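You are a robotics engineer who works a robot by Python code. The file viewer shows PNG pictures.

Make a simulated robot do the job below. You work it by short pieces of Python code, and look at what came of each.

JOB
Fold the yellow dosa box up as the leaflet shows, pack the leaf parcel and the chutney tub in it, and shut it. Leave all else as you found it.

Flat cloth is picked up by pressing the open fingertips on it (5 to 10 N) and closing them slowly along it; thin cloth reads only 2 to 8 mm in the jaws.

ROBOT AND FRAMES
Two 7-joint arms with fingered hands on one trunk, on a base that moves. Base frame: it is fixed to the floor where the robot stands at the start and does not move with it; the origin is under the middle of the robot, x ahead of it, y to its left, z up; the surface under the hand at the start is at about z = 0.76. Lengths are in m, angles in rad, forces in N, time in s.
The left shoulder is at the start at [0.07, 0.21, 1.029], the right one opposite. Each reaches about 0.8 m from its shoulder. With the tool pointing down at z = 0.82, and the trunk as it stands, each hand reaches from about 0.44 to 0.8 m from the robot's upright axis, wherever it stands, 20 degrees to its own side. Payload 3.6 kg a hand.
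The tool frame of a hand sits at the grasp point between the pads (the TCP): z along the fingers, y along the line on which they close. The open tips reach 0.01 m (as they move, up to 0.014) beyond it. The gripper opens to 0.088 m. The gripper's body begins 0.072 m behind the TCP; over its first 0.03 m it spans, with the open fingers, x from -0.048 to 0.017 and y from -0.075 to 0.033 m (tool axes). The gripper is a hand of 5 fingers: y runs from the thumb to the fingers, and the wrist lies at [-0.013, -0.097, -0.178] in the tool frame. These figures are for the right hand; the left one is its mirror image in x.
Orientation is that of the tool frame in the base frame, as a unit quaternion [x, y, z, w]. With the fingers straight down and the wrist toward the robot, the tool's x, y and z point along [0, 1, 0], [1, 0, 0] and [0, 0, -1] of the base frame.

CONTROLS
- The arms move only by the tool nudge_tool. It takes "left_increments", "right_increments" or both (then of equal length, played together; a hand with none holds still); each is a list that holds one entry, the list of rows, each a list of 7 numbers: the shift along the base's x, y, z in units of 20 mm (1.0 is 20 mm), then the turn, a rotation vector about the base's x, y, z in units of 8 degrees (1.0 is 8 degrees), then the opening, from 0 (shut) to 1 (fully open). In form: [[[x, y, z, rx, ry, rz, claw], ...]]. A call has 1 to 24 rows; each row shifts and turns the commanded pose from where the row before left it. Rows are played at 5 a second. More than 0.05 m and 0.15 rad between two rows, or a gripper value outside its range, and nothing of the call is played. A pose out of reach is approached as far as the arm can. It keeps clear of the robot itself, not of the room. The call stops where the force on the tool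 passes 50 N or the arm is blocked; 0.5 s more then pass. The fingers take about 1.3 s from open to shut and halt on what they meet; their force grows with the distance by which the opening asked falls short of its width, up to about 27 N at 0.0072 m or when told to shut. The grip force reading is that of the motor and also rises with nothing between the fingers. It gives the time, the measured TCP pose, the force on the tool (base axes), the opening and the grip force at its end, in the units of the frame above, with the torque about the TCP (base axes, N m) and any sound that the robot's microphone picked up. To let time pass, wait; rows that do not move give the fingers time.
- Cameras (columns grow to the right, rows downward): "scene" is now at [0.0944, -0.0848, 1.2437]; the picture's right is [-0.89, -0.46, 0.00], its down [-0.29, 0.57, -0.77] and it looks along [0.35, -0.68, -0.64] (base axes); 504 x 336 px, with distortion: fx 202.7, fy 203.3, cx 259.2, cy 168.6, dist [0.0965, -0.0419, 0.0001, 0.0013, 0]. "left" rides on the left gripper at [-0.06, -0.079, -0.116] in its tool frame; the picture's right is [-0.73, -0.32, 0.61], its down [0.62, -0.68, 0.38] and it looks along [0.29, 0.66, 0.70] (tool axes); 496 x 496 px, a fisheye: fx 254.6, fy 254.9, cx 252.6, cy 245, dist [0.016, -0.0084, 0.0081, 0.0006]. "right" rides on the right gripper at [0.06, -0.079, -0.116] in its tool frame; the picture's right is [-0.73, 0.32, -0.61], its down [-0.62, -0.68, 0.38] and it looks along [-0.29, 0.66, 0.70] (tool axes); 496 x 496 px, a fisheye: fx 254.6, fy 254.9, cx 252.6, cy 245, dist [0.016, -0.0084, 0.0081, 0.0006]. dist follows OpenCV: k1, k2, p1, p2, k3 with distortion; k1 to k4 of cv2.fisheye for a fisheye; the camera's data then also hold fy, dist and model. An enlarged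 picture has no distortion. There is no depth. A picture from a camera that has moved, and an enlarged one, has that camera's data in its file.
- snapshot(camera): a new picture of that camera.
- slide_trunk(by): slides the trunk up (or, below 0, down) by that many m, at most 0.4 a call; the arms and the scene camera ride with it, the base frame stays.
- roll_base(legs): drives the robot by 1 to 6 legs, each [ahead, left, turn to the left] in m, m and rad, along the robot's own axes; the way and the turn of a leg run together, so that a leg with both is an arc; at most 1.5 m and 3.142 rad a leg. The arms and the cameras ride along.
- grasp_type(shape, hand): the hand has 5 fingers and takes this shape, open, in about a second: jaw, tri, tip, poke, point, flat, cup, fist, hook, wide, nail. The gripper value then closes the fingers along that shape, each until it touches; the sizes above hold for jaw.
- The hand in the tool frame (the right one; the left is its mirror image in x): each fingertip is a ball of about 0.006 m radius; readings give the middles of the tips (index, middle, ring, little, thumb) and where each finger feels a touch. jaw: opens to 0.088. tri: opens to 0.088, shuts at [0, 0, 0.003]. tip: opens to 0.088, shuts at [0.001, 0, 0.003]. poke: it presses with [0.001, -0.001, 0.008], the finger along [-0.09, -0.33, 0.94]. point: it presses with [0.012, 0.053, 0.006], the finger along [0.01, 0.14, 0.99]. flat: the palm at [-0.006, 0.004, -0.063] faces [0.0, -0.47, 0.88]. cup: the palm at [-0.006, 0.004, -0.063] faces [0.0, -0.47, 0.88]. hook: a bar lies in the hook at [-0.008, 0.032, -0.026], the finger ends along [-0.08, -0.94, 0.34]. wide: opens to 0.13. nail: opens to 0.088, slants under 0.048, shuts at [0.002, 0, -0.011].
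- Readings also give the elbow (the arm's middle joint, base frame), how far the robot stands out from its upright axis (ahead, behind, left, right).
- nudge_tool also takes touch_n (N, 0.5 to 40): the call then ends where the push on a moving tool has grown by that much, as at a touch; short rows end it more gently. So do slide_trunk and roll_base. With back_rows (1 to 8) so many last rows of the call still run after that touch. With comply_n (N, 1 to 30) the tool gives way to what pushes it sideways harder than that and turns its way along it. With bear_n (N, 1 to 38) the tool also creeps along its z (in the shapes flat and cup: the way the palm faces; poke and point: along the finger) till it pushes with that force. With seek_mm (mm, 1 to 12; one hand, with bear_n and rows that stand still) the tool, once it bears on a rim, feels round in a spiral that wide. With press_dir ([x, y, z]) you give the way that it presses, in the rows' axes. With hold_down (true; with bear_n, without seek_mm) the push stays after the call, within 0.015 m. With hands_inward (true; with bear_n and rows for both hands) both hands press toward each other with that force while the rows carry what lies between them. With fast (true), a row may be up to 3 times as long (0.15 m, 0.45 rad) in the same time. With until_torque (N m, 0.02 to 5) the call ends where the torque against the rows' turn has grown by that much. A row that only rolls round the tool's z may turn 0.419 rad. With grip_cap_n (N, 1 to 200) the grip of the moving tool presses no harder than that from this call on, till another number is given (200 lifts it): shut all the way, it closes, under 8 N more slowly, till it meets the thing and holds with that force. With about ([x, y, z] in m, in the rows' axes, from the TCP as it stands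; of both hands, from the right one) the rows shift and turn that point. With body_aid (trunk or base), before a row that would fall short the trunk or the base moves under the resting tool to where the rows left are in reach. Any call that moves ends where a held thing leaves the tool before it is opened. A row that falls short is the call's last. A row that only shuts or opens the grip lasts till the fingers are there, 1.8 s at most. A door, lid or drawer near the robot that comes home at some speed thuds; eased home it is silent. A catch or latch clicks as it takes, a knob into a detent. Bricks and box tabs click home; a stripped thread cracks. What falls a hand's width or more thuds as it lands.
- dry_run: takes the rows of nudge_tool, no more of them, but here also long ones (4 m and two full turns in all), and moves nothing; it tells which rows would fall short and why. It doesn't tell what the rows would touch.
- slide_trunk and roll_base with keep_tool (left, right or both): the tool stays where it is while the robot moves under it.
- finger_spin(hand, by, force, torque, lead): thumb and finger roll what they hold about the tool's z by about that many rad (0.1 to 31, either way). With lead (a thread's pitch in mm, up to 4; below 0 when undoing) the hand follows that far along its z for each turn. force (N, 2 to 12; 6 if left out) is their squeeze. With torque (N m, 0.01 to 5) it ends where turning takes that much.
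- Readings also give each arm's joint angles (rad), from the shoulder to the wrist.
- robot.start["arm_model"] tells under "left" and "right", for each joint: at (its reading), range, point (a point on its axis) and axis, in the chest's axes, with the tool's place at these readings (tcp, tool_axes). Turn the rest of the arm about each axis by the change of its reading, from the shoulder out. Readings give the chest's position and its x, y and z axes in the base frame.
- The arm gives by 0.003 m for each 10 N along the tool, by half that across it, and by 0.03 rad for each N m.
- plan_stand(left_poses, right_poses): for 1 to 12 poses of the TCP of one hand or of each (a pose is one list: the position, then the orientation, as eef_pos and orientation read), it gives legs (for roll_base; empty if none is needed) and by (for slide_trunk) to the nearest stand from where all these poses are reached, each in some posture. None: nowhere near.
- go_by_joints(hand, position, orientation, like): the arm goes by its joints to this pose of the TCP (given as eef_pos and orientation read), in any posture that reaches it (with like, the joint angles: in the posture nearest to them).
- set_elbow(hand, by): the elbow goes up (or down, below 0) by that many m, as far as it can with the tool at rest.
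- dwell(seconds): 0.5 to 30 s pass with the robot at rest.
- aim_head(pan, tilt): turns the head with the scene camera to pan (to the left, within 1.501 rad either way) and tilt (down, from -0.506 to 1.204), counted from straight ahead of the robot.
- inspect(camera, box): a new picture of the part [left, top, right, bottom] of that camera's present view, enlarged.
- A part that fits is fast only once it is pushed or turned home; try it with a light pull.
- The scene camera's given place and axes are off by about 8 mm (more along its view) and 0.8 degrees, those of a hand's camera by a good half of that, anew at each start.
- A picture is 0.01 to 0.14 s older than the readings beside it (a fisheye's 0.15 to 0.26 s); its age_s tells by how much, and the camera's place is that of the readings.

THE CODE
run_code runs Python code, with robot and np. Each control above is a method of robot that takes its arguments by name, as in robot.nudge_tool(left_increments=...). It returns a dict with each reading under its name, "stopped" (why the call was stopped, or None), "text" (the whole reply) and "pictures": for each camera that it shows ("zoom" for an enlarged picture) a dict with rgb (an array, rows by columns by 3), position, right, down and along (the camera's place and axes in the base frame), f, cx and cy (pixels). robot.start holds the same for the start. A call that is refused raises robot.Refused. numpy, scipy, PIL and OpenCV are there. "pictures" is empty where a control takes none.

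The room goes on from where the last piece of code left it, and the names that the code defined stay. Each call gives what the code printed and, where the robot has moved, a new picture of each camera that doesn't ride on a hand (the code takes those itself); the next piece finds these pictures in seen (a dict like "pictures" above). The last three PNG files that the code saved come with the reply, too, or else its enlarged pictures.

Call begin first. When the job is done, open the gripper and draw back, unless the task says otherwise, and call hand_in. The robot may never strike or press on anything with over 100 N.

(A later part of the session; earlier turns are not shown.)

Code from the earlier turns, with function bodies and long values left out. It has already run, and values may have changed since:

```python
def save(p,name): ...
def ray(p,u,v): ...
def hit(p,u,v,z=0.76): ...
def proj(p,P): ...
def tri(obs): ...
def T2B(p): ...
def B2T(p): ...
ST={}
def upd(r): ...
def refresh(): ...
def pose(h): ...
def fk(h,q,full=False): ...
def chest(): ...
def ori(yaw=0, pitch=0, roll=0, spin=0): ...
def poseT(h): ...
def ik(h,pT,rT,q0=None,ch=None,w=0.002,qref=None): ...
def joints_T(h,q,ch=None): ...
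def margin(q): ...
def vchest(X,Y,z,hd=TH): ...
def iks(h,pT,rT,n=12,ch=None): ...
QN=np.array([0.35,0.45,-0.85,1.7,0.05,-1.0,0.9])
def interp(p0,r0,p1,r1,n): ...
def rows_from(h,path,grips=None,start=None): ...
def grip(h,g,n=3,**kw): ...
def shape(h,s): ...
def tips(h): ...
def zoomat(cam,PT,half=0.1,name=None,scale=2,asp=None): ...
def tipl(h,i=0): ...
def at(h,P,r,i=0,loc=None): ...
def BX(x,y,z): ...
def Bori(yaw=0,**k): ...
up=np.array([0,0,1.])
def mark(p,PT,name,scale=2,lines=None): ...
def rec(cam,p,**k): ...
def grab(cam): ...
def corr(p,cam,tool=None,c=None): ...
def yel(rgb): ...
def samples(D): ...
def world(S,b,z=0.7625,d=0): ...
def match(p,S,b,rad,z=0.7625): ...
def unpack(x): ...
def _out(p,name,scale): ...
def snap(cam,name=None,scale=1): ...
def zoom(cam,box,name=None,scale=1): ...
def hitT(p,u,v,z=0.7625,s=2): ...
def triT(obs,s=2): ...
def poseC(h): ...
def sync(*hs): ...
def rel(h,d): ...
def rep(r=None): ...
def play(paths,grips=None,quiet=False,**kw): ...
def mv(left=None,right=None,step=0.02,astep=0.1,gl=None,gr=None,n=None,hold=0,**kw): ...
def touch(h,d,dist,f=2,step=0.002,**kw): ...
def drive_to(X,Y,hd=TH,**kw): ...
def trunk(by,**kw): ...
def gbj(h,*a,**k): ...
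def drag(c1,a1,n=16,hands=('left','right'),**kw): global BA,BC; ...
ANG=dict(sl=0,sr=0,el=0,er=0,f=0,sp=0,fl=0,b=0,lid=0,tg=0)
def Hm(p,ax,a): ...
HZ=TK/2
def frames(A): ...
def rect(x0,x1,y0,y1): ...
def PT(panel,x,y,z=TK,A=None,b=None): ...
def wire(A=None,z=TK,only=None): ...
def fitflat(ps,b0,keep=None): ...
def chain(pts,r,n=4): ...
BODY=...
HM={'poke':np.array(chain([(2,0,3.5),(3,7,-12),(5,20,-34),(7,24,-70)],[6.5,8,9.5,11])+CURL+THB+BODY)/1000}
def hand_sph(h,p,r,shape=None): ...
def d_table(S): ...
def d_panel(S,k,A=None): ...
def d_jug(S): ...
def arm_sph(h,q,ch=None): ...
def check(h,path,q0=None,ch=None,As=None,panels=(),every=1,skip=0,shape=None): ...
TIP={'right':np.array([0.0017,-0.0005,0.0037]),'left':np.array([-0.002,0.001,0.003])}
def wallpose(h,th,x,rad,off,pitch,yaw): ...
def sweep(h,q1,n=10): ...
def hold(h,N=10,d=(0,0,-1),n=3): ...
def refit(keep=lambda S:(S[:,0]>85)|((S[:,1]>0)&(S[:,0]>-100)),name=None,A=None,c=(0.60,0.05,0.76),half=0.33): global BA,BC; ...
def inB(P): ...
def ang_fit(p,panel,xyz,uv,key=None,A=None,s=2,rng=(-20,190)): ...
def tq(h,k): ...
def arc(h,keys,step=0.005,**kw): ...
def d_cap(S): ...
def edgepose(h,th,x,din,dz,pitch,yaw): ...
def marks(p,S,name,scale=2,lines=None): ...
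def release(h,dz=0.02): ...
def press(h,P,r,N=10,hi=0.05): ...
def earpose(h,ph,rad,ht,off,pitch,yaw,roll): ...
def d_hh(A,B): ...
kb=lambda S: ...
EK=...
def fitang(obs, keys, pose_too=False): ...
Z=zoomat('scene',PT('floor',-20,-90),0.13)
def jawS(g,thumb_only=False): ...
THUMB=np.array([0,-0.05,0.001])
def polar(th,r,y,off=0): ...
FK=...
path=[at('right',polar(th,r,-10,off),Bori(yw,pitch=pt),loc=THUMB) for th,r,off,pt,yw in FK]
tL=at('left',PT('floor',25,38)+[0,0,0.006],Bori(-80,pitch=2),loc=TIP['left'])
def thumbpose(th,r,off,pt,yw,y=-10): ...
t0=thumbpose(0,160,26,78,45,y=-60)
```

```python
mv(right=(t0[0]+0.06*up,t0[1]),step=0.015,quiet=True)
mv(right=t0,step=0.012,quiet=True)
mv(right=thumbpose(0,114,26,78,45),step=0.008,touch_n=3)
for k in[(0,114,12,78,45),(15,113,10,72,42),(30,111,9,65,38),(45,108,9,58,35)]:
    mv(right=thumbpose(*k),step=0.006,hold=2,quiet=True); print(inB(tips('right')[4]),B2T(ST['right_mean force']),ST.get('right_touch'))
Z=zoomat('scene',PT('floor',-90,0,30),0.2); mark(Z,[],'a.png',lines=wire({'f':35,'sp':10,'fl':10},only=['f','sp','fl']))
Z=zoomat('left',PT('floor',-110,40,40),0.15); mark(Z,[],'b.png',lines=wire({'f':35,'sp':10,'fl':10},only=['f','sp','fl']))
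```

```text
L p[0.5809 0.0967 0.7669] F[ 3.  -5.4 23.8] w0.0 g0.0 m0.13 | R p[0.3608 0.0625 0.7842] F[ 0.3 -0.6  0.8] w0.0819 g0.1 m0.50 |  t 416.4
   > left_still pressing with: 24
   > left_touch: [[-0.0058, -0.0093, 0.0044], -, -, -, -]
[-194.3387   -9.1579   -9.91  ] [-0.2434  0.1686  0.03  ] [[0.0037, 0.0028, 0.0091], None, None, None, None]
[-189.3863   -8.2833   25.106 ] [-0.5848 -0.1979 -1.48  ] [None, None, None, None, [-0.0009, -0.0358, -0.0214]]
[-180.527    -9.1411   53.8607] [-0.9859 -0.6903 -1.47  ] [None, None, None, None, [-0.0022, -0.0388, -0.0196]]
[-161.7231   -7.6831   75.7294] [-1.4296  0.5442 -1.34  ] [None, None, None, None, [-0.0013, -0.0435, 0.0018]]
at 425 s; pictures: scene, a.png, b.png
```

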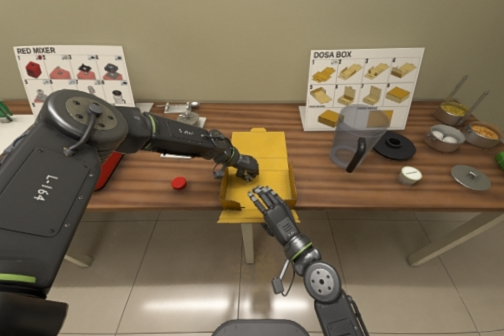

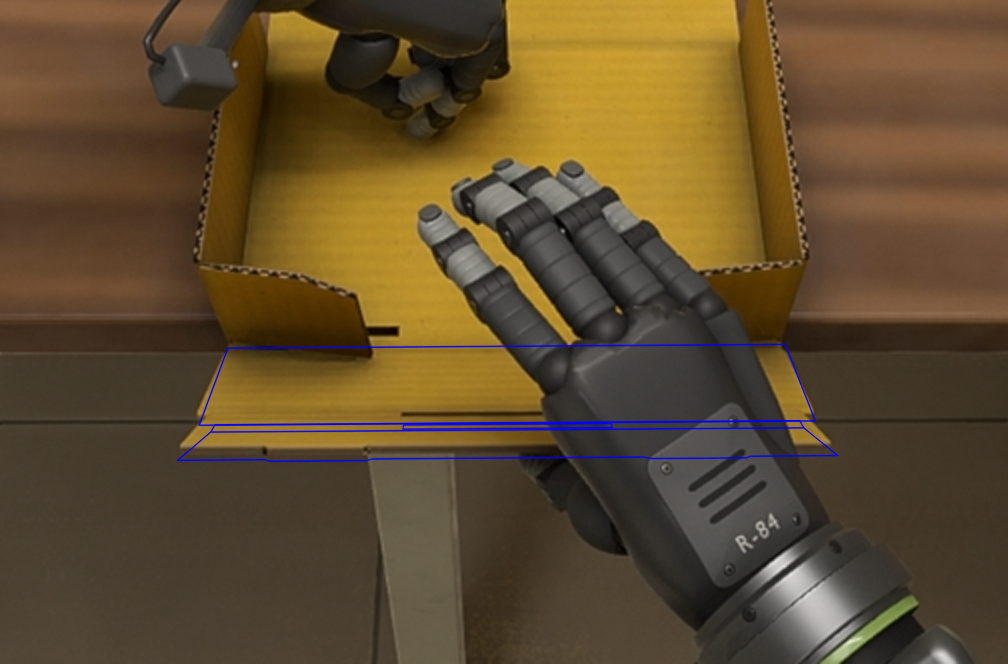

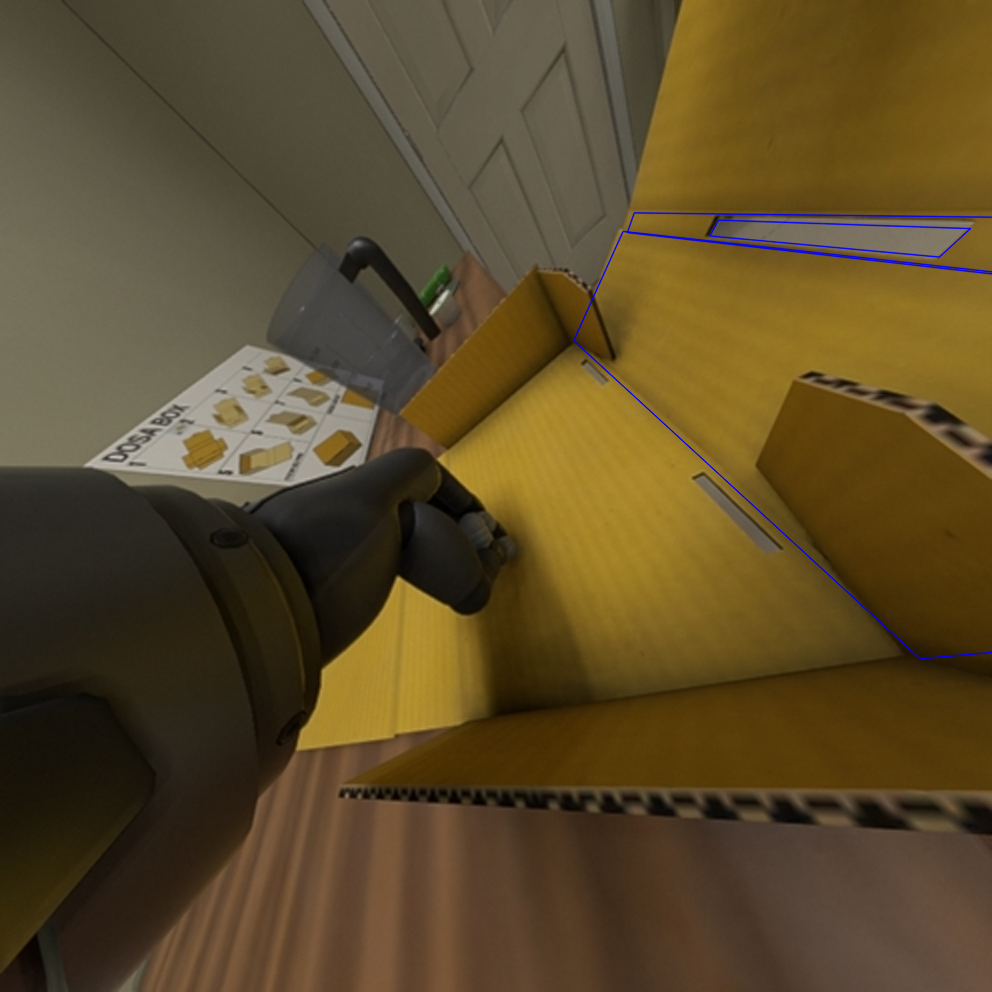

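```python
print(np.array(ST['right_fingertips'])*1000)
for k in[(60,108,8,50,28),(75,107,8,44,22),(90,106,8,40,15),(102,104,8,36,10)]:
    mv(right=thumbpose(*k),step=0.006,hold=2,quiet=True); print(inB(tips('right')[4]),B2T(ST['right_mean force']),ST.get('right_touch'))
Z=zoomat('scene',PT('floor',-70,0,50),0.2); mark(Z,[],'a.png',lines=wire({'f':88,'sp':15,'fl':15},only=['f','sp','fl']))
Z=zoomat('left',PT('floor',-75,30,50),0.12); mark(Z,[],'b.png',lines=wire({'f':88,'sp':15,'fl':15},only=['f','sp','fl']))
```

```text
[[  5.7  48.    2.9]
 [ -8.7  50.5   4.2]
 [-23.4  50.3   0.6]
 [-36.   47.9 -16.3]
 [  1.1 -46.9   1. ]]
[-139.5821   -9.3187   92.328 ] [-1.0872  0.0831 -1.26  ] [None, None, None, None, [-0.0016, -0.045, 0.003]]
[-114.599   -10.8463  105.3397] [-1.3359  0.3297 -1.04  ] [None, None, None, None, [-0.0027, -0.0436, 0.0041]]
[-86.4979 -11.2295 109.7977] [-1.4424  0.3111 -0.64  ] [None, None, None, None, [-0.0019, -0.0441, 0.0051]]
[-66.914   -9.4603 107.1252] [-2.8717  0.2893 -0.03  ] [None, None, None, None, [0.0005, -0.0465, 0.0053]]
at 436 s; pictures: scene, a.png, b.png
```

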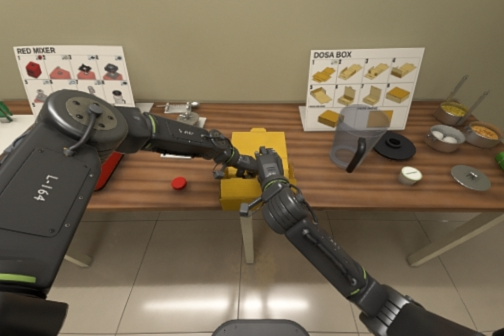

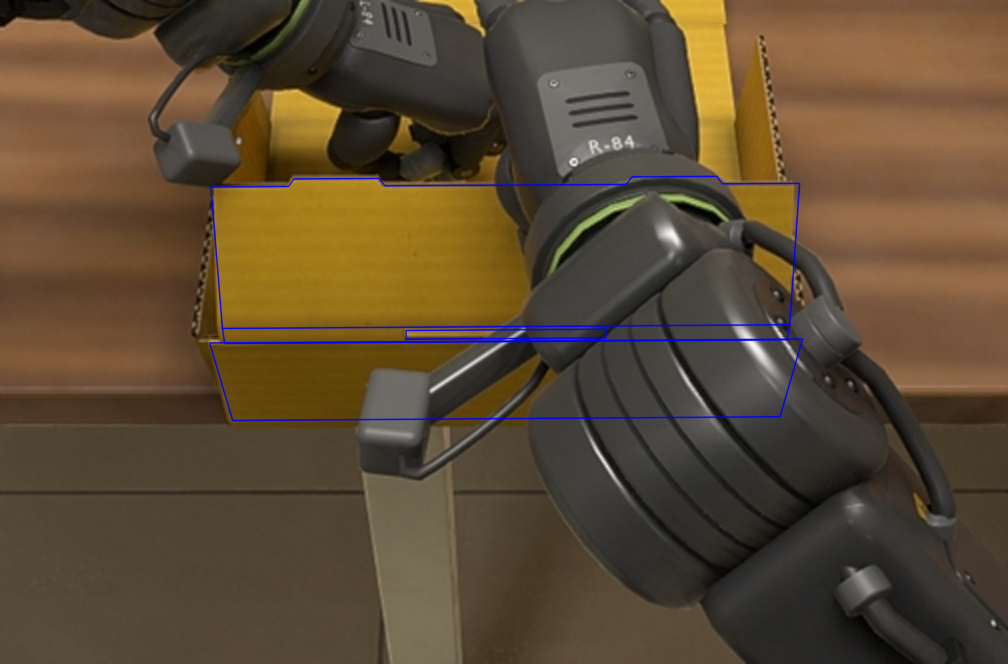

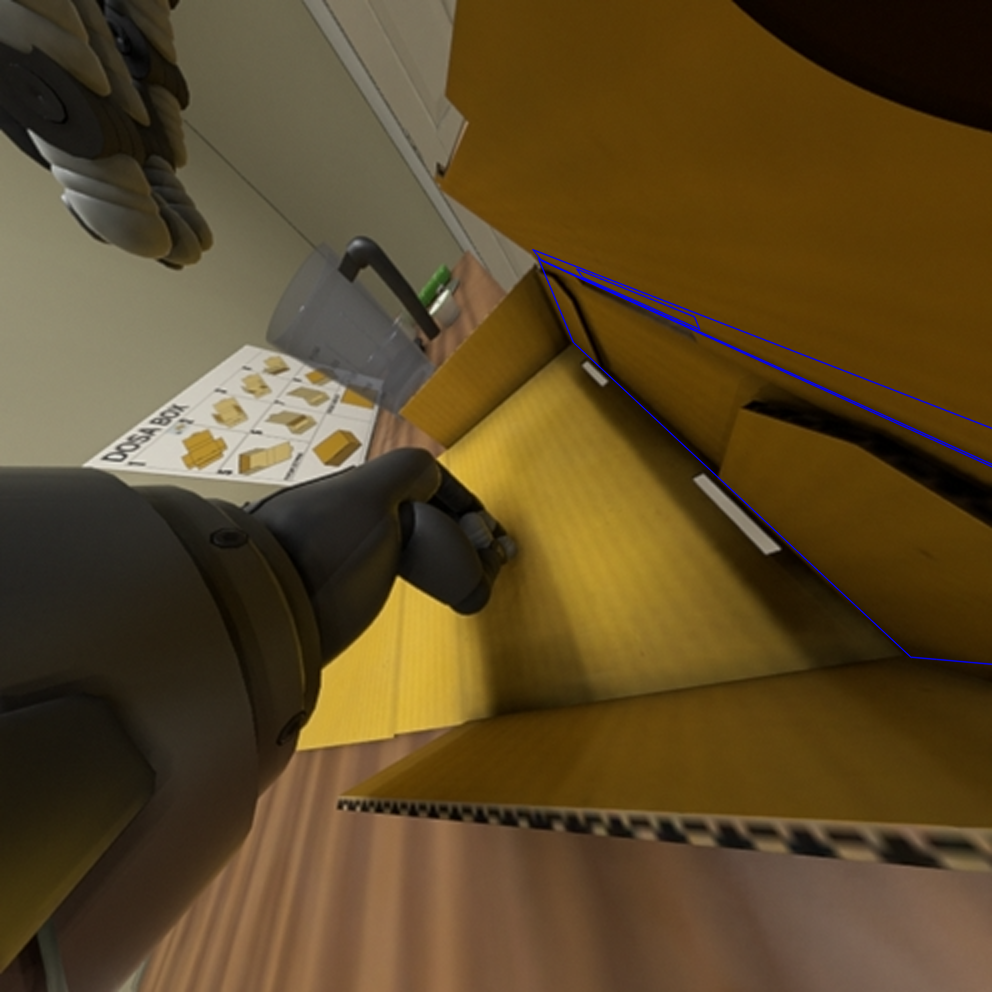

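```python
ANG.update(f=90,el=89,er=89,sl=86)
def flappose(al,r,off,pt,yw,y=-14):
    return at('right',PT('fl',-152-r,y,-off,{'f':90,'sp':al/2,'fl':al/2}),Bori(yw,pitch=pt),loc=THUMB)
print(inB(flappose(30,38,6,36,10)[0]),inB(poseT('right')[0]))
FK=[(45,40,6,36,6),(65,42,6,36,3),(85,43,6,36,0),(100,44,6,36,0),(115,44,6,36,0)]
SL=hand_sph('left',*poseT('left'))
print([int(d_hh(hand_sph('right',*flappose(*k)),SL)*1000) for k in FK]); check('right',[flappose(*k) for k in FK])
for k in FK[:4]:
    mv(right=flappose(*k),step=0.005,hold=2,quiet=True); print(inB(tips('right')[4]),B2T(ST['right_mean force']),ST.get('right_touch'))
A={'f':90,'sp':50,'fl':50}
Z=zoomat('scene',PT('floor',-70,0,50),0.2); mark(Z,[],'a.png',lines=wire(A,only=['f','sp','fl']))
Z=zoomat('left',PT('floor',-55,30,50),0.10); mark(Z,[],'b.png',lines=wire(A,only=['f','sp','fl']))
```

```text
[-26.7971  -7.0779 139.8097] [-28.6685  -3.7249 137.1   ]
[51, 45, 38, 29, 20]
0 [0.534 0.056 0.895] e0,0.00 m0.22 tab99(0) jug214  [ 0.3  0.2 -0.8  2.1 -0.5 -1.2  0.7]
1 [0.547 0.054 0.886] e0,0.00 m0.23 tab90(0) jug208  [ 0.3  0.1 -0.8  2.  -0.6 -1.2  0.8]
2 [0.556 0.052 0.872] e0,0.00 m0.25 tab75(0) jug204  [ 0.3  0.1 -0.8  2.  -0.6 -1.2  0.8]
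3 [0.559 0.052 0.859] e0,0.00 m0.28 tab63(0) jug204  [ 0.3  0.1 -0.8  1.9 -0.6 -1.1  0.9]
4 [0.558 0.052 0.847] e0,0.00 m0.31 tab51(0) jug204  [ 0.3  0.1 -0.8  1.9 -0.7 -1.1  0.9]
[-52.141  -14.4693 107.695 ] [-4.0062  1.3356  0.75  ] [None, None, None, None, [0.0004, -0.0484, 0.0046]]
[-41.5636 -15.5587 100.0928] [-3.5931  1.4528  2.44  ] [None, None, None, None, [0.0013, -0.0539, 0.0062]]
[-30.2258 -14.136   87.2949] [-1.9838 -0.4255  2.78  ] [None, None, None, None, [0.0019, -0.0524, 0.0064]]
[-26.2948 -14.6027  75.6379] [-1.6931 -0.9772  4.01  ] [None, None, None, None, [0.0036, -0.0524, 0.0066]]
at 444 s; pictures: scene, a.png, b.png
```

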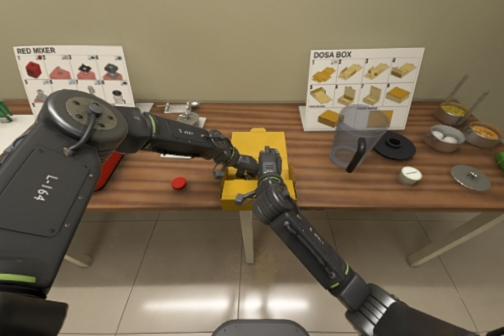

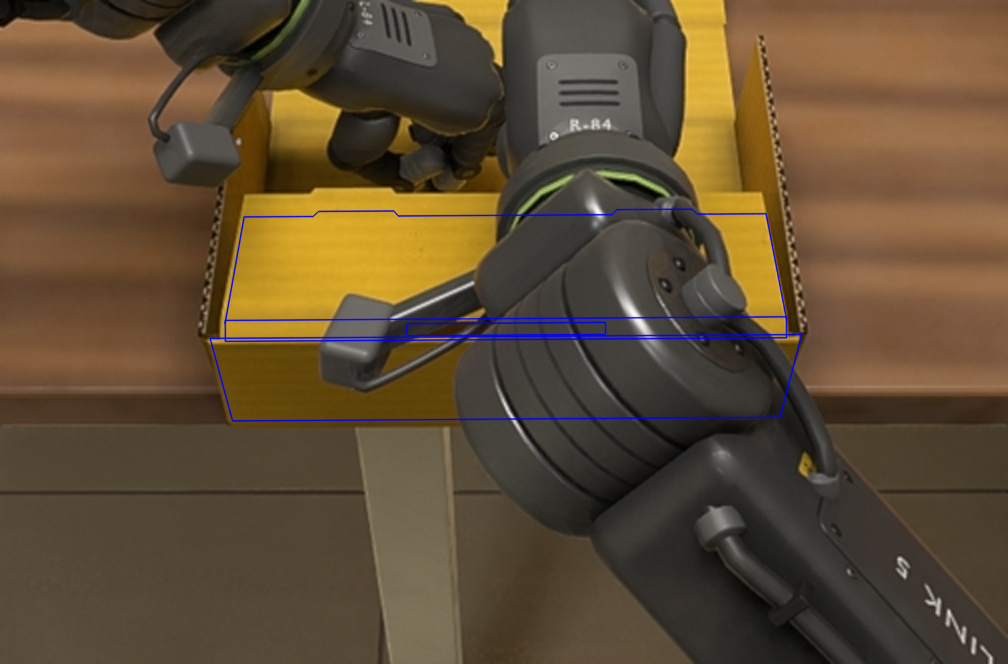

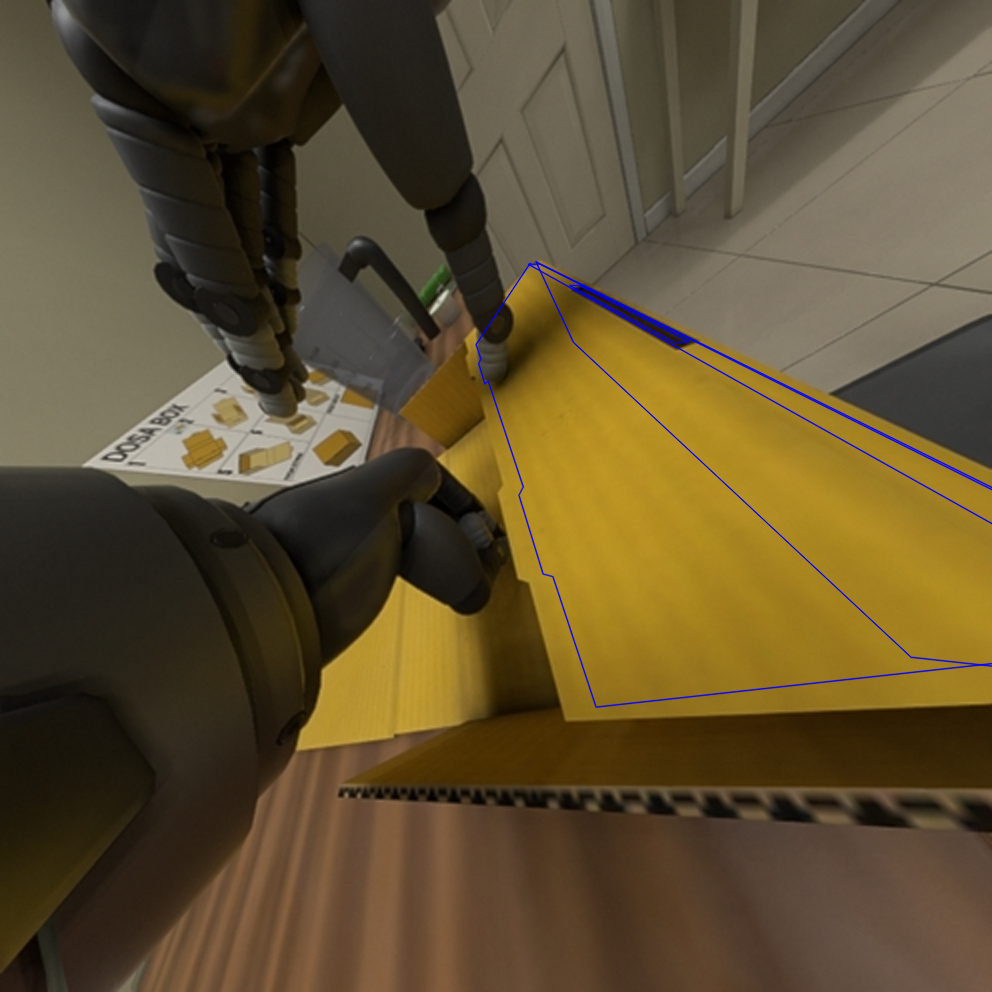

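```python
for k in[(115,44,6,34,0,-18),(130,45,6,30,0,-20)]:
    t=flappose(*k); print(int(d_hh(hand_sph('right',*t),SL)*1000))
    mv(right=t,step=0.004,hold=2,quiet=True); print(inB(tips('right')[4]),B2T(ST['right_mean force']),ST.get('right_touch'))
A={'f':90,'sp':60,'fl':60}
Z=zoomat('left',PT('floor',-55,30,50),0.10); mark(Z,[],'a.png',lines=wire(A,only=['f','sp','fl'],z=0))
arc('right',[flappose(100,42,6,36,0),flappose(70,42,6,38,0),thumbpose(90,100,9,40,5),thumbpose(70,105,25,45,10)],step=0.006,quiet=True)
Z=zoomat('left',PT('floor',-85,30,60),0.12); mark(Z,[],'b.png',lines=wire({'f':60,'sp':40,'fl':40},only=['f','sp','fl']))
ZL=Z
```

```text
22
[-24.5396 -13.7689  63.7186] [-0.0072  1.1531  3.27  ] [None, None, None, None, [0.0041, -0.0488, 0.0083]]
17
[-26.1512 -18.5414  51.2626] [0.7679 1.3252 3.68  ] [None, None, None, None, [0.0039, -0.0482, 0.008]]
at 457 s; pictures: scene, a.png, b.png
```

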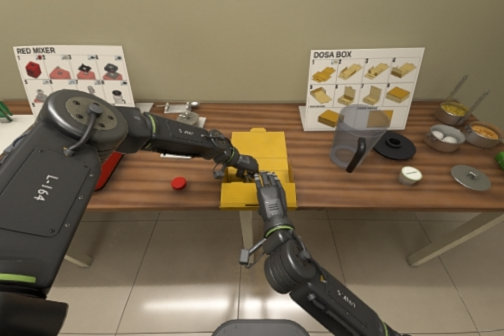

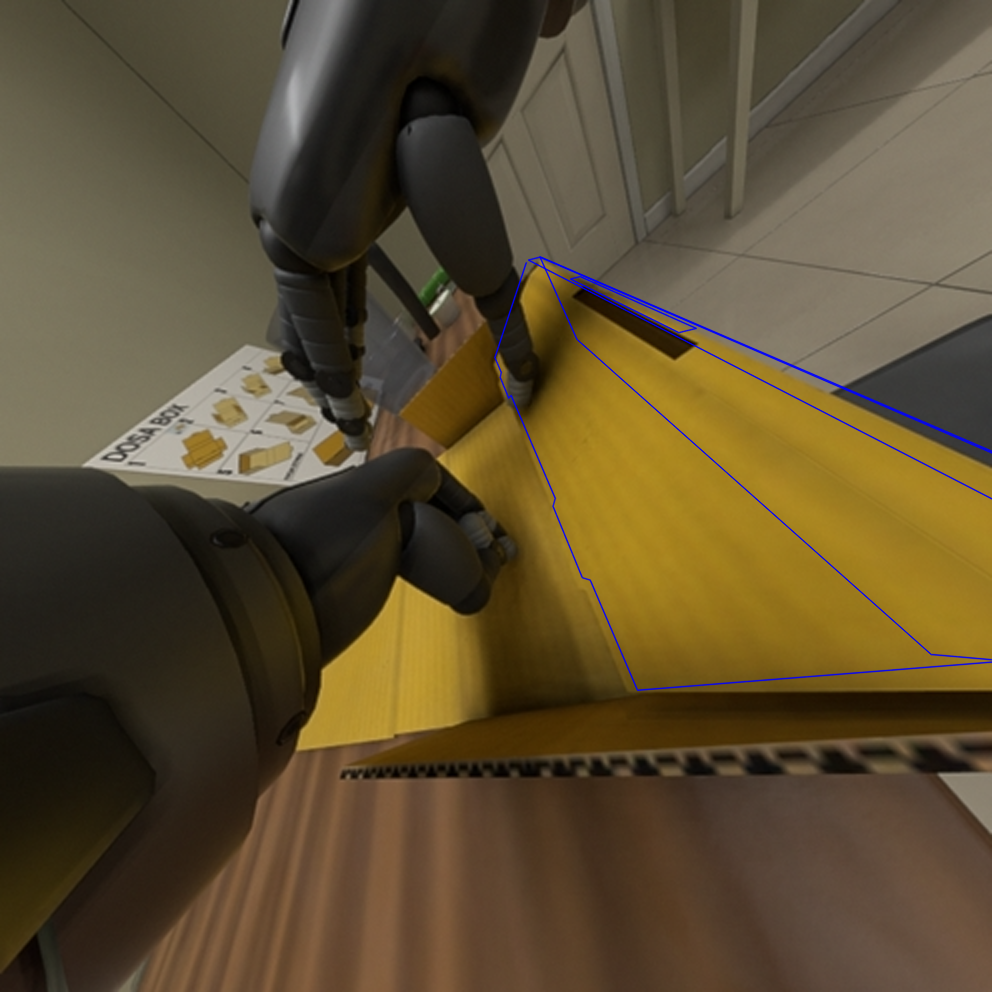

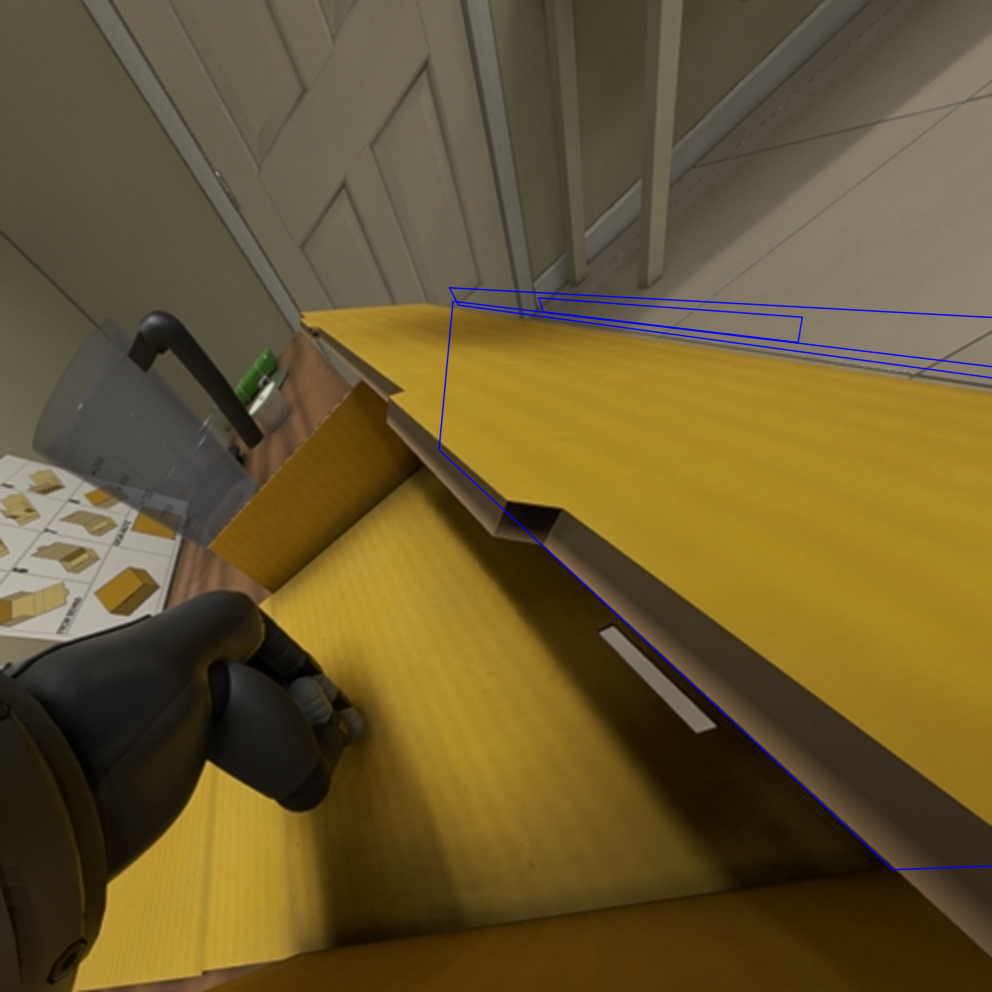

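```python
Z=zoomat('scene',PT('floor',-70,0,50),0.2); mark(Z,[],'a.png',lines=wire({'f':65,'sp':55,'fl':30},only=['f','sp','fl'],z=0))
def pinch(Pt,Pf,y=-10,yw=0):
    Pt=np.array(Pt,float);Pf=np.array(Pf,float); d=Pf-Pt; L=np.linalg.norm(d); pt=np.degrees(np.arctan2(d[1],d[0])); g=np.clip((L-12.5)/87.5,0,1); c=(Pt+Pf)/2
    r=Bori(yw,pitch=pt); return (BX(c[0]/1000,y/1000,c[1]/1000)-r.apply([0,0,0.002]),r),g,pt
PK=[((-88.5,38),(-8,97)),((-88.5,38),(-29,78)),((-88.5,37),(-32,54)),((-88.5,35),(-46,36)),((-88.5,32),(-66,29))]
for X,zc in((0.03,1.137),(0.03,1.24),(0.0,1.22)):
    ch=vchest(X,0.06,zc); print(X,zc)
    check('right',[pinch(*k)[0] for k in PK],None,ch); check('left',[poseT('left')],None,ch)
print([np.round(pinch(*k)[1:],2) for k in PK])
```

```text
0.03 1.137
0 [0.499 0.056 0.828] e0,0.00 m0.31 tab39(0) jug218  [ 0.1  0.2 -0.8  2.  -0.8 -1.1  1. ]
1 [0.489 0.056 0.819] e0,0.00 m0.28 tab41(0) jug221  [ 0.   0.2 -0.8  2.  -0.8 -1.1  0.9]
2 [0.488 0.056 0.806] e0,0.00 m0.04 tab47(0) jug217  [ 0.1  0.1 -0.8  2.  -0.5 -1.4  0.7]
3 [0.481 0.056 0.796] e2,0.01 m0.02 tab29(21) jug216  [-0.  -0.4 -0.4  2.  -0.5 -1.4  0.2]
4 [0.472 0.056 0.791] e22,0.09 m0.02 tab16(21) jug217  [-0.  -0.4 -0.4  1.9 -0.5 -1.4  0.2]
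0 [0.58  0.097 0.767] e0,0.00 m0.13 tab-2(0) jug259  [ 1.6  0.3 -2.4  1.2 -0.1  0.4  1.6]
0.03 1.24
0 [0.499 0.056 0.828] e0,0.00 m0.48 tab39(0) jug218  [ 0.   0.2 -0.9  1.7 -1.  -0.9  1.3]
1 [0.489 0.056 0.819] e0,0.00 m0.47 tab41(0) jug221  [ 0.   0.2 -0.9  1.7 -1.  -0.9  1.3]
2 [0.488 0.056 0.806] e0,0.00 m0.30 tab47(0) jug217  [ 0.1  0.2 -0.8  1.8 -0.6 -1.1  1. ]
3 [0.481 0.056 0.796] e0,0.00 m0.11 tab29(21) jug216  [ 0.2  0.1 -0.8  1.7 -0.3 -1.3  0.8]
4 [0.472 0.056 0.791] e0,0.00 m0.02 tab16(21) jug217  [ 0.1  0.  -0.6  1.7 -0.2 -1.4  0.6]
0 [0.58  0.097 0.767] e0,0.00 m0.21 tab-2(0) jug259  [ 1.3  0.2 -2.4  0.9 -0.1  0.5  1.5]
0.0 1.22
0 [0.499 0.056 0.828] e0,0.00 m0.50 tab39(0) jug218  [ 0.1  0.2 -0.8  1.7 -0.9 -0.9  1.2]
1 [0.489 0.056 0.819] e0,0.00 m0.48 tab41(0) jug221  [ 0.1  0.2 -0.8  1.7 -0.9 -0.9  1.2]
2 [0.488 0.056 0.806] e0,0.00 m0.28 tab47(0) jug217  [ 0.2  0.1 -0.8  1.7 -0.5 -1.1  0.9]
3 [0.481 0.056 0.796] e0,0.00 m0.09 tab29(21) jug216  [ 0.3  0.1 -0.7  1.7 -0.2 -1.3  0.8]
4 [0.472 0.056 0.791] e0,0.00 m0.02 tab16(21) jug217  [ 0.2 -0.1 -0.5  1.6 -0.3 -1.4  0.5]
0 [0.58  0.097 0.767] e0,0.00 m0.20 tab-2(0) jug259  [ 1.3  0.1 -2.4  0.7 -0.1  0.6  1.5]
[array([ 1.  , 36.24]), array([ 0.68, 33.91]), array([ 0.53, 16.75]), array([0.34, 1.35]), array([ 0.12, -7.59])]
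at 457 s; pictures: a.png
```

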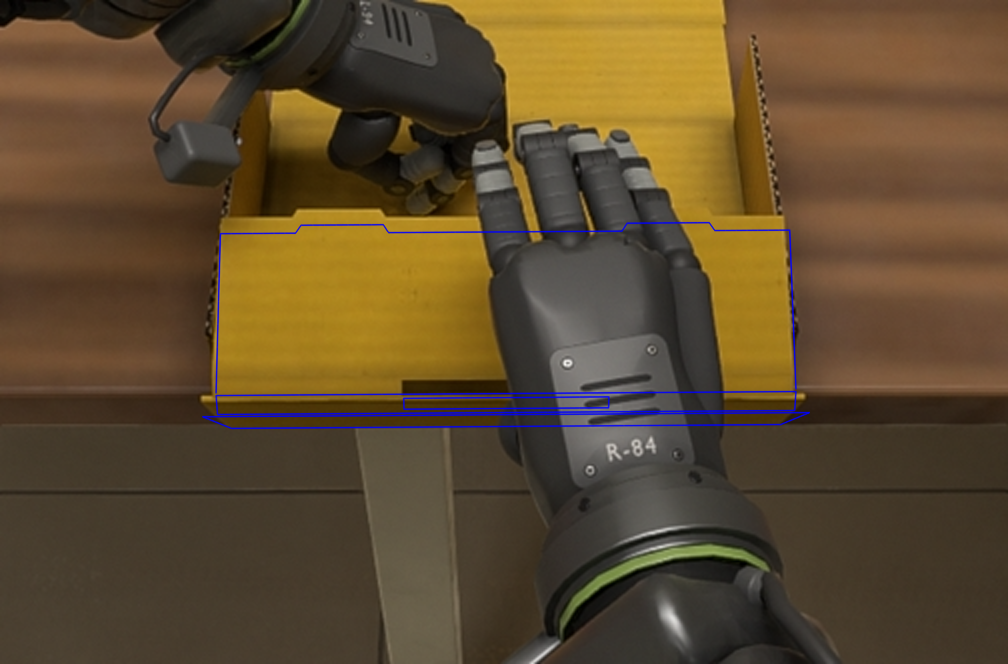

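```python
ANG.update(f=70,sp=50,fl=33,sl=90,sr=91)
release('left',0.018)
r=trunk(0.11,keep_tool='both'); rep(r); print(ST['chest position'],np.array(ST['left_joint angles']),np.array(ST['right_joint angles']))
sync()
press('left',PT('floor',30,38),Bori(-80,pitch=8),20,hi=0.012)
upd(robot.aim_head(pan=0,tilt=0.9))
refit(keep=lambda S:(S[:,0]>85),name='a.png')
t0=pinch((-118,36),(-41,100))
check('right',interp(*poseC('right'),t0[0][0]+[-0.03,0,0.04],t0[0][1],3)+[t0[0]],panels=('f','sp','fl'))
```

```text
L p[0.5789 0.1015 0.7731] F[ 0.3 -0.9  0.1] w0.0 g0.0 m0.30 | R p[0.4458 0.0629 0.8878] F[ 0.9  0.5 -0.7] w0.0872 g0.1 m0.52 |  t 461.2
[0.0613, 0.0264, 1.2388] [ 1.302  0.227 -2.264  0.901 -0.255  0.517  1.559] [-0.089  0.314 -0.915  1.991 -1.152 -0.813  1.278]
L p[0.58   0.1055 0.7721] F[ 0.8 -0.8 20. ] w0.0 g0.2 m0.44 | R p[0.4458 0.0629 0.8872] F[ 0.1 -0.2  0.3] w0.0872 g0.1 m0.53 |  t 467.3
   > left_mean force [ 0.71  0.27 15.83]
   > left_still pressing with: 20
   > left_touch: [[-0.0031, 0.0018, 0.008], -, -, -, -]
   > right_mean force [ 0.03 -0.04 -0.19]
[29.5425 39.9951 10.9692]
fit [0.5487 0.0669 0.0012] 39 0.06596365251031992
0 [0.443 0.061 0.881] e0,0.00 m0.54 tab109(0) jug247 f:38(0) sp:38(0) fl:38(0) [-0.1  0.3 -0.9  2.  -1.1 -0.9  1.3]
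1 [0.441 0.059 0.875] e0,0.00 m0.49 tab108(0) jug245 f:39(0) sp:39(0) fl:40(0) [-0.1  0.2 -0.9  2.  -1.2 -0.9  1.3]
2 [0.438 0.057 0.869] e0,0.00 m0.44 tab107(0) jug243 f:41(0) sp:40(0) fl:42(21) [-0.1  0.2 -0.9  1.9 -1.2 -1.   1.2]
3 [0.468 0.057 0.829] e0,0.00 m0.51 tab58(0) jug230 f:15(0) sp:21(1) fl:-3(12) [-0.1  0.2 -0.9  1.7 -1.2 -0.9  1.4]
at 468 s; pictures: scene, a.png
```

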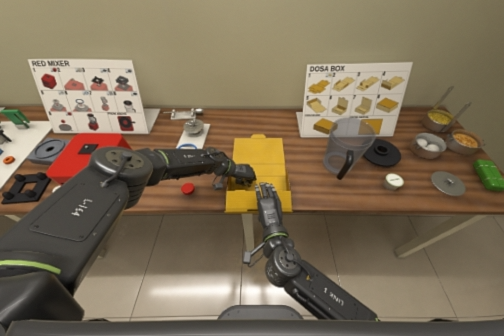

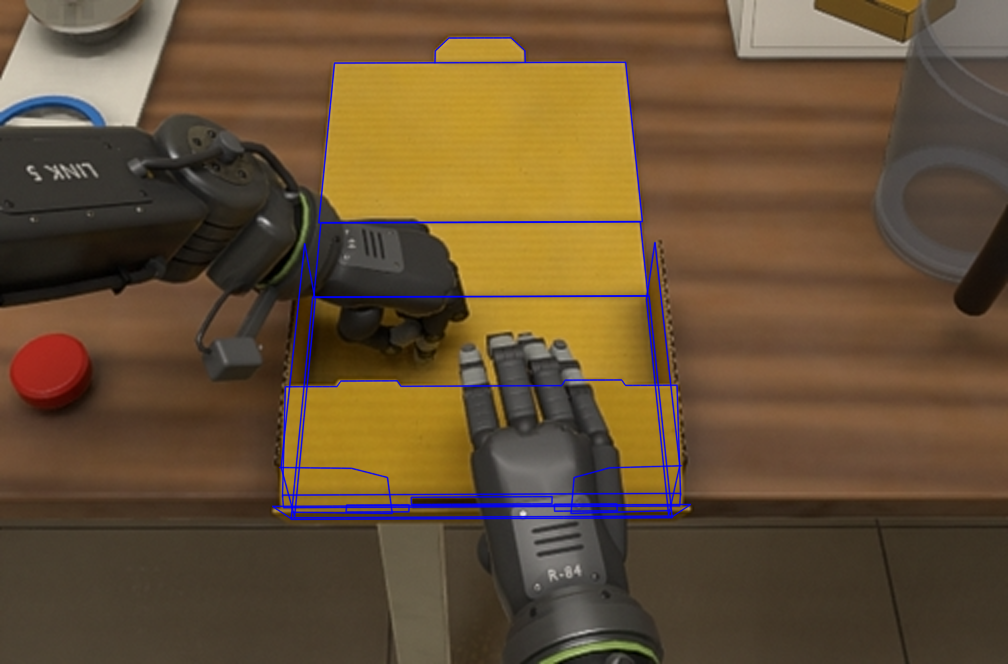

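```python
def pinchpath(keys,step=3.5,y=-5,h='right',**kw):
    global PLAST
    path=[];gs=[]; a=np.array(PLAST,float)
    for k in keys:
        k=np.array(k,float); n=max(1,int(np.ceil(np.linalg.norm(k-a,axis=1).max()/step)))
        for i in range(1,n+1):
            t,g,pt=pinch(*(a+(k-a)*i/n),y=y); path.append(t); gs.append(g)
        a=k
    nh=kw.pop('hold',3); path+=[path[-1]]*nh; gs+=[gs[-1]]*nh; PLAST=a
    r=play({h:path},{h:gs},**kw); print(np.round([inB(t) for t in tips(h)]).tolist()); return r
PLAST=((-120,38),(-51,110))
t0=pinch(*PLAST,y=-5)[0]
mv(right=(t0[0]+[-0.02,0,0.03],t0[1]),step=0.01,quiet=True); mv(right=t0,step=0.006,quiet=True)
pinchpath([((-104,38),(-30,105)),((-88,38),(-10,100))])
pinchpath([((-88,38),(-27,80))])
A={'f':90,'sp':55,'fl':35}
Z=zoomat('left',PT('floor',-55,30,50),0.10); mark(Z,[],'a.png',lines=wire(A,only=['f','sp','fl'],z=0))
Z=zoomat('right',PT('floor',-70,0,50),0.12); mark(Z,[],'b.png',lines=wire(A,only=['f','sp','fl'],z=0))
```

```text
L p[0.5803 0.1065 0.7702] F[-0.5  4.6 20.9] w0.0 g0.2 m0.44 | R p[0.4967 0.0597 0.8314] F[-2.2  0.6 -0.9] w0.0818 g0.1 m0.53 |  t 475.8
   > left_mean force [-1.27  4.58 20.77]
   > left_still pressing with: 20
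   > left_touch: [[-0.0043, 0.0053, 0.0094], -, -, -, -]
   > right_mean force [-1.92  0.55  0.31]
   > right_touch: [-, -, -, -, [-0.0001, -0.0472, 0.0044]]
[[-13.0, -1.0, 100.0], [-10.0, -16.0, 101.0], [-12.0, -30.0, 103.0], [-25.0, -43.0, 115.0], [-91.0, -8.0, 39.0]]
L p[0.5803 0.1065 0.7702] F[-2.7  4.6 20. ] w0.0 g0.3 m0.44 | R p[0.4909 0.0602 0.8229] F[-0.2  0.2  1.5] w0.0812 g5.3 m0.52 |  t 478.1
   > left_mean force [-1.54  4.82 20.37]
   > left_still pressing with: 20
   > left_touch: [[-0.004, 0.0048, 0.009], -, -, -, -]
   > right_mean force [-0.41  0.47  1.74]
   > right_touch: [[0.0046, 0.0408, 0.0095], -, -, -, [0.0, -0.0344, 0.0059]]
[[-20.0, -1.0, 86.0], [-19.0, -15.0, 87.0], [-22.0, -29.0, 88.0], [-30.0, -43.0, 99.0], [-88.0, -7.0, 38.0]]
at 478 s; pictures: scene, a.png, b.png
```

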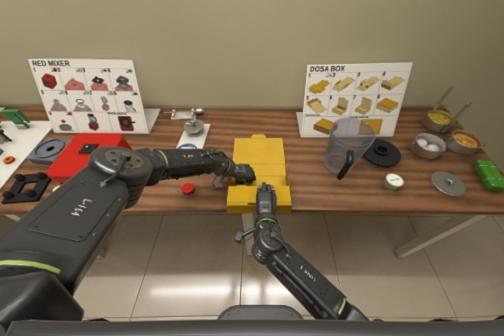

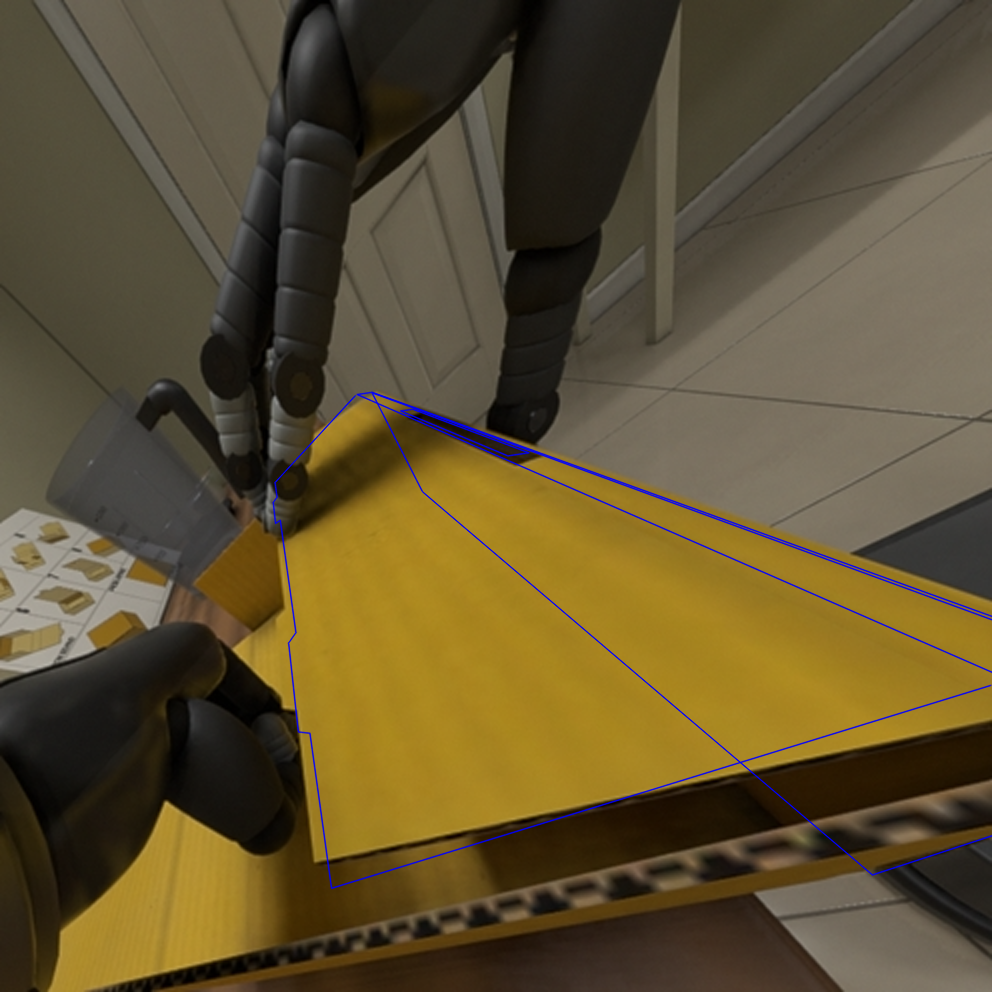

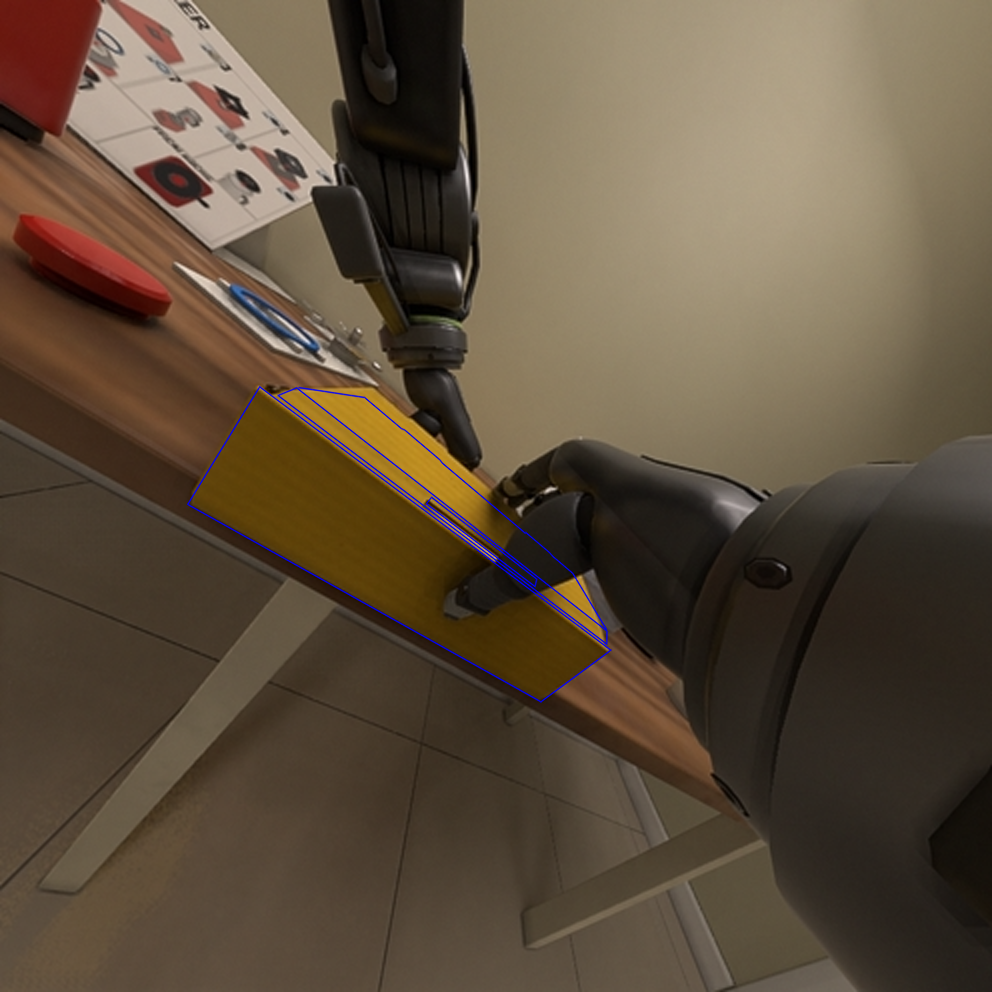

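```python
pinchpath([((-88,38),(-31,68))])
pinchpath([((-88,37),(-34,54))])
A={'f':90,'sp':75,'fl':45}
Z=zoomat('left',PT('floor',-55,30,50),0.10); mark(Z,[],'a.png',lines=wire(A,only=['f','sp','fl'],z=0))
```

```text
L p[0.5803 0.1065 0.7702] F[-2.4  4.6 20.8] w0.0 g0.1 m0.44 | R p[0.4868 0.0597 0.8152] F[-0.2  0.5  0.7] w0.0743 g4.9 m0.48 |  t 480.7
   > left_mean force [-1.81  4.64 20.48]
   > left_still pressing with: 20
   > left_touch: [[-0.0041, 0.0049, 0.0086], -, -, -, -]
   > right_mean force [-0.27  0.04  0.76]
   > right_touch: [[0.0049, 0.039, 0.0078], -, -, -, [0.0001, -0.0286, 0.0066]]
[[-23.0, -2.0, 72.0], [-22.0, -16.0, 73.0], [-27.0, -30.0, 74.0], [-32.0, -43.0, 85.0], [-90.0, -7.0, 36.0]]
L p[0.5804 0.1064 0.7702] F[-1.7  4.8 20.3] w0.0 g0.1 m0.44 | R p[0.4863 0.0601 0.8082] F[-0.1  0.4  0.5] w0.0573 g5.2 m0.35 |  t 482.4
   > left_mean force [-2.39  3.1  20.76]
   > left_still pressing with: 20
   > left_touch: [[-0.0044, 0.0049, 0.0089], -, -, -, -]
   > right_mean force [1.11 0.09 2.14]
   > right_touch: [[0.005, 0.0337, 0.0067], [-0.0098, 0.0359, 0.0087], -, -, [0.0, -0.0247, 0.0039]]
   > stopped in row 7 (right hand): the held thing left the tool; the commanded pose is now the measured one
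[[-28.0, -2.0, 57.0], [-26.0, -15.0, 58.0], [-31.0, -29.0, 59.0], [-36.0, -41.0, 68.0], [-90.0, -8.0, 37.0]]
at 482 s; pictures: scene, a.png
```

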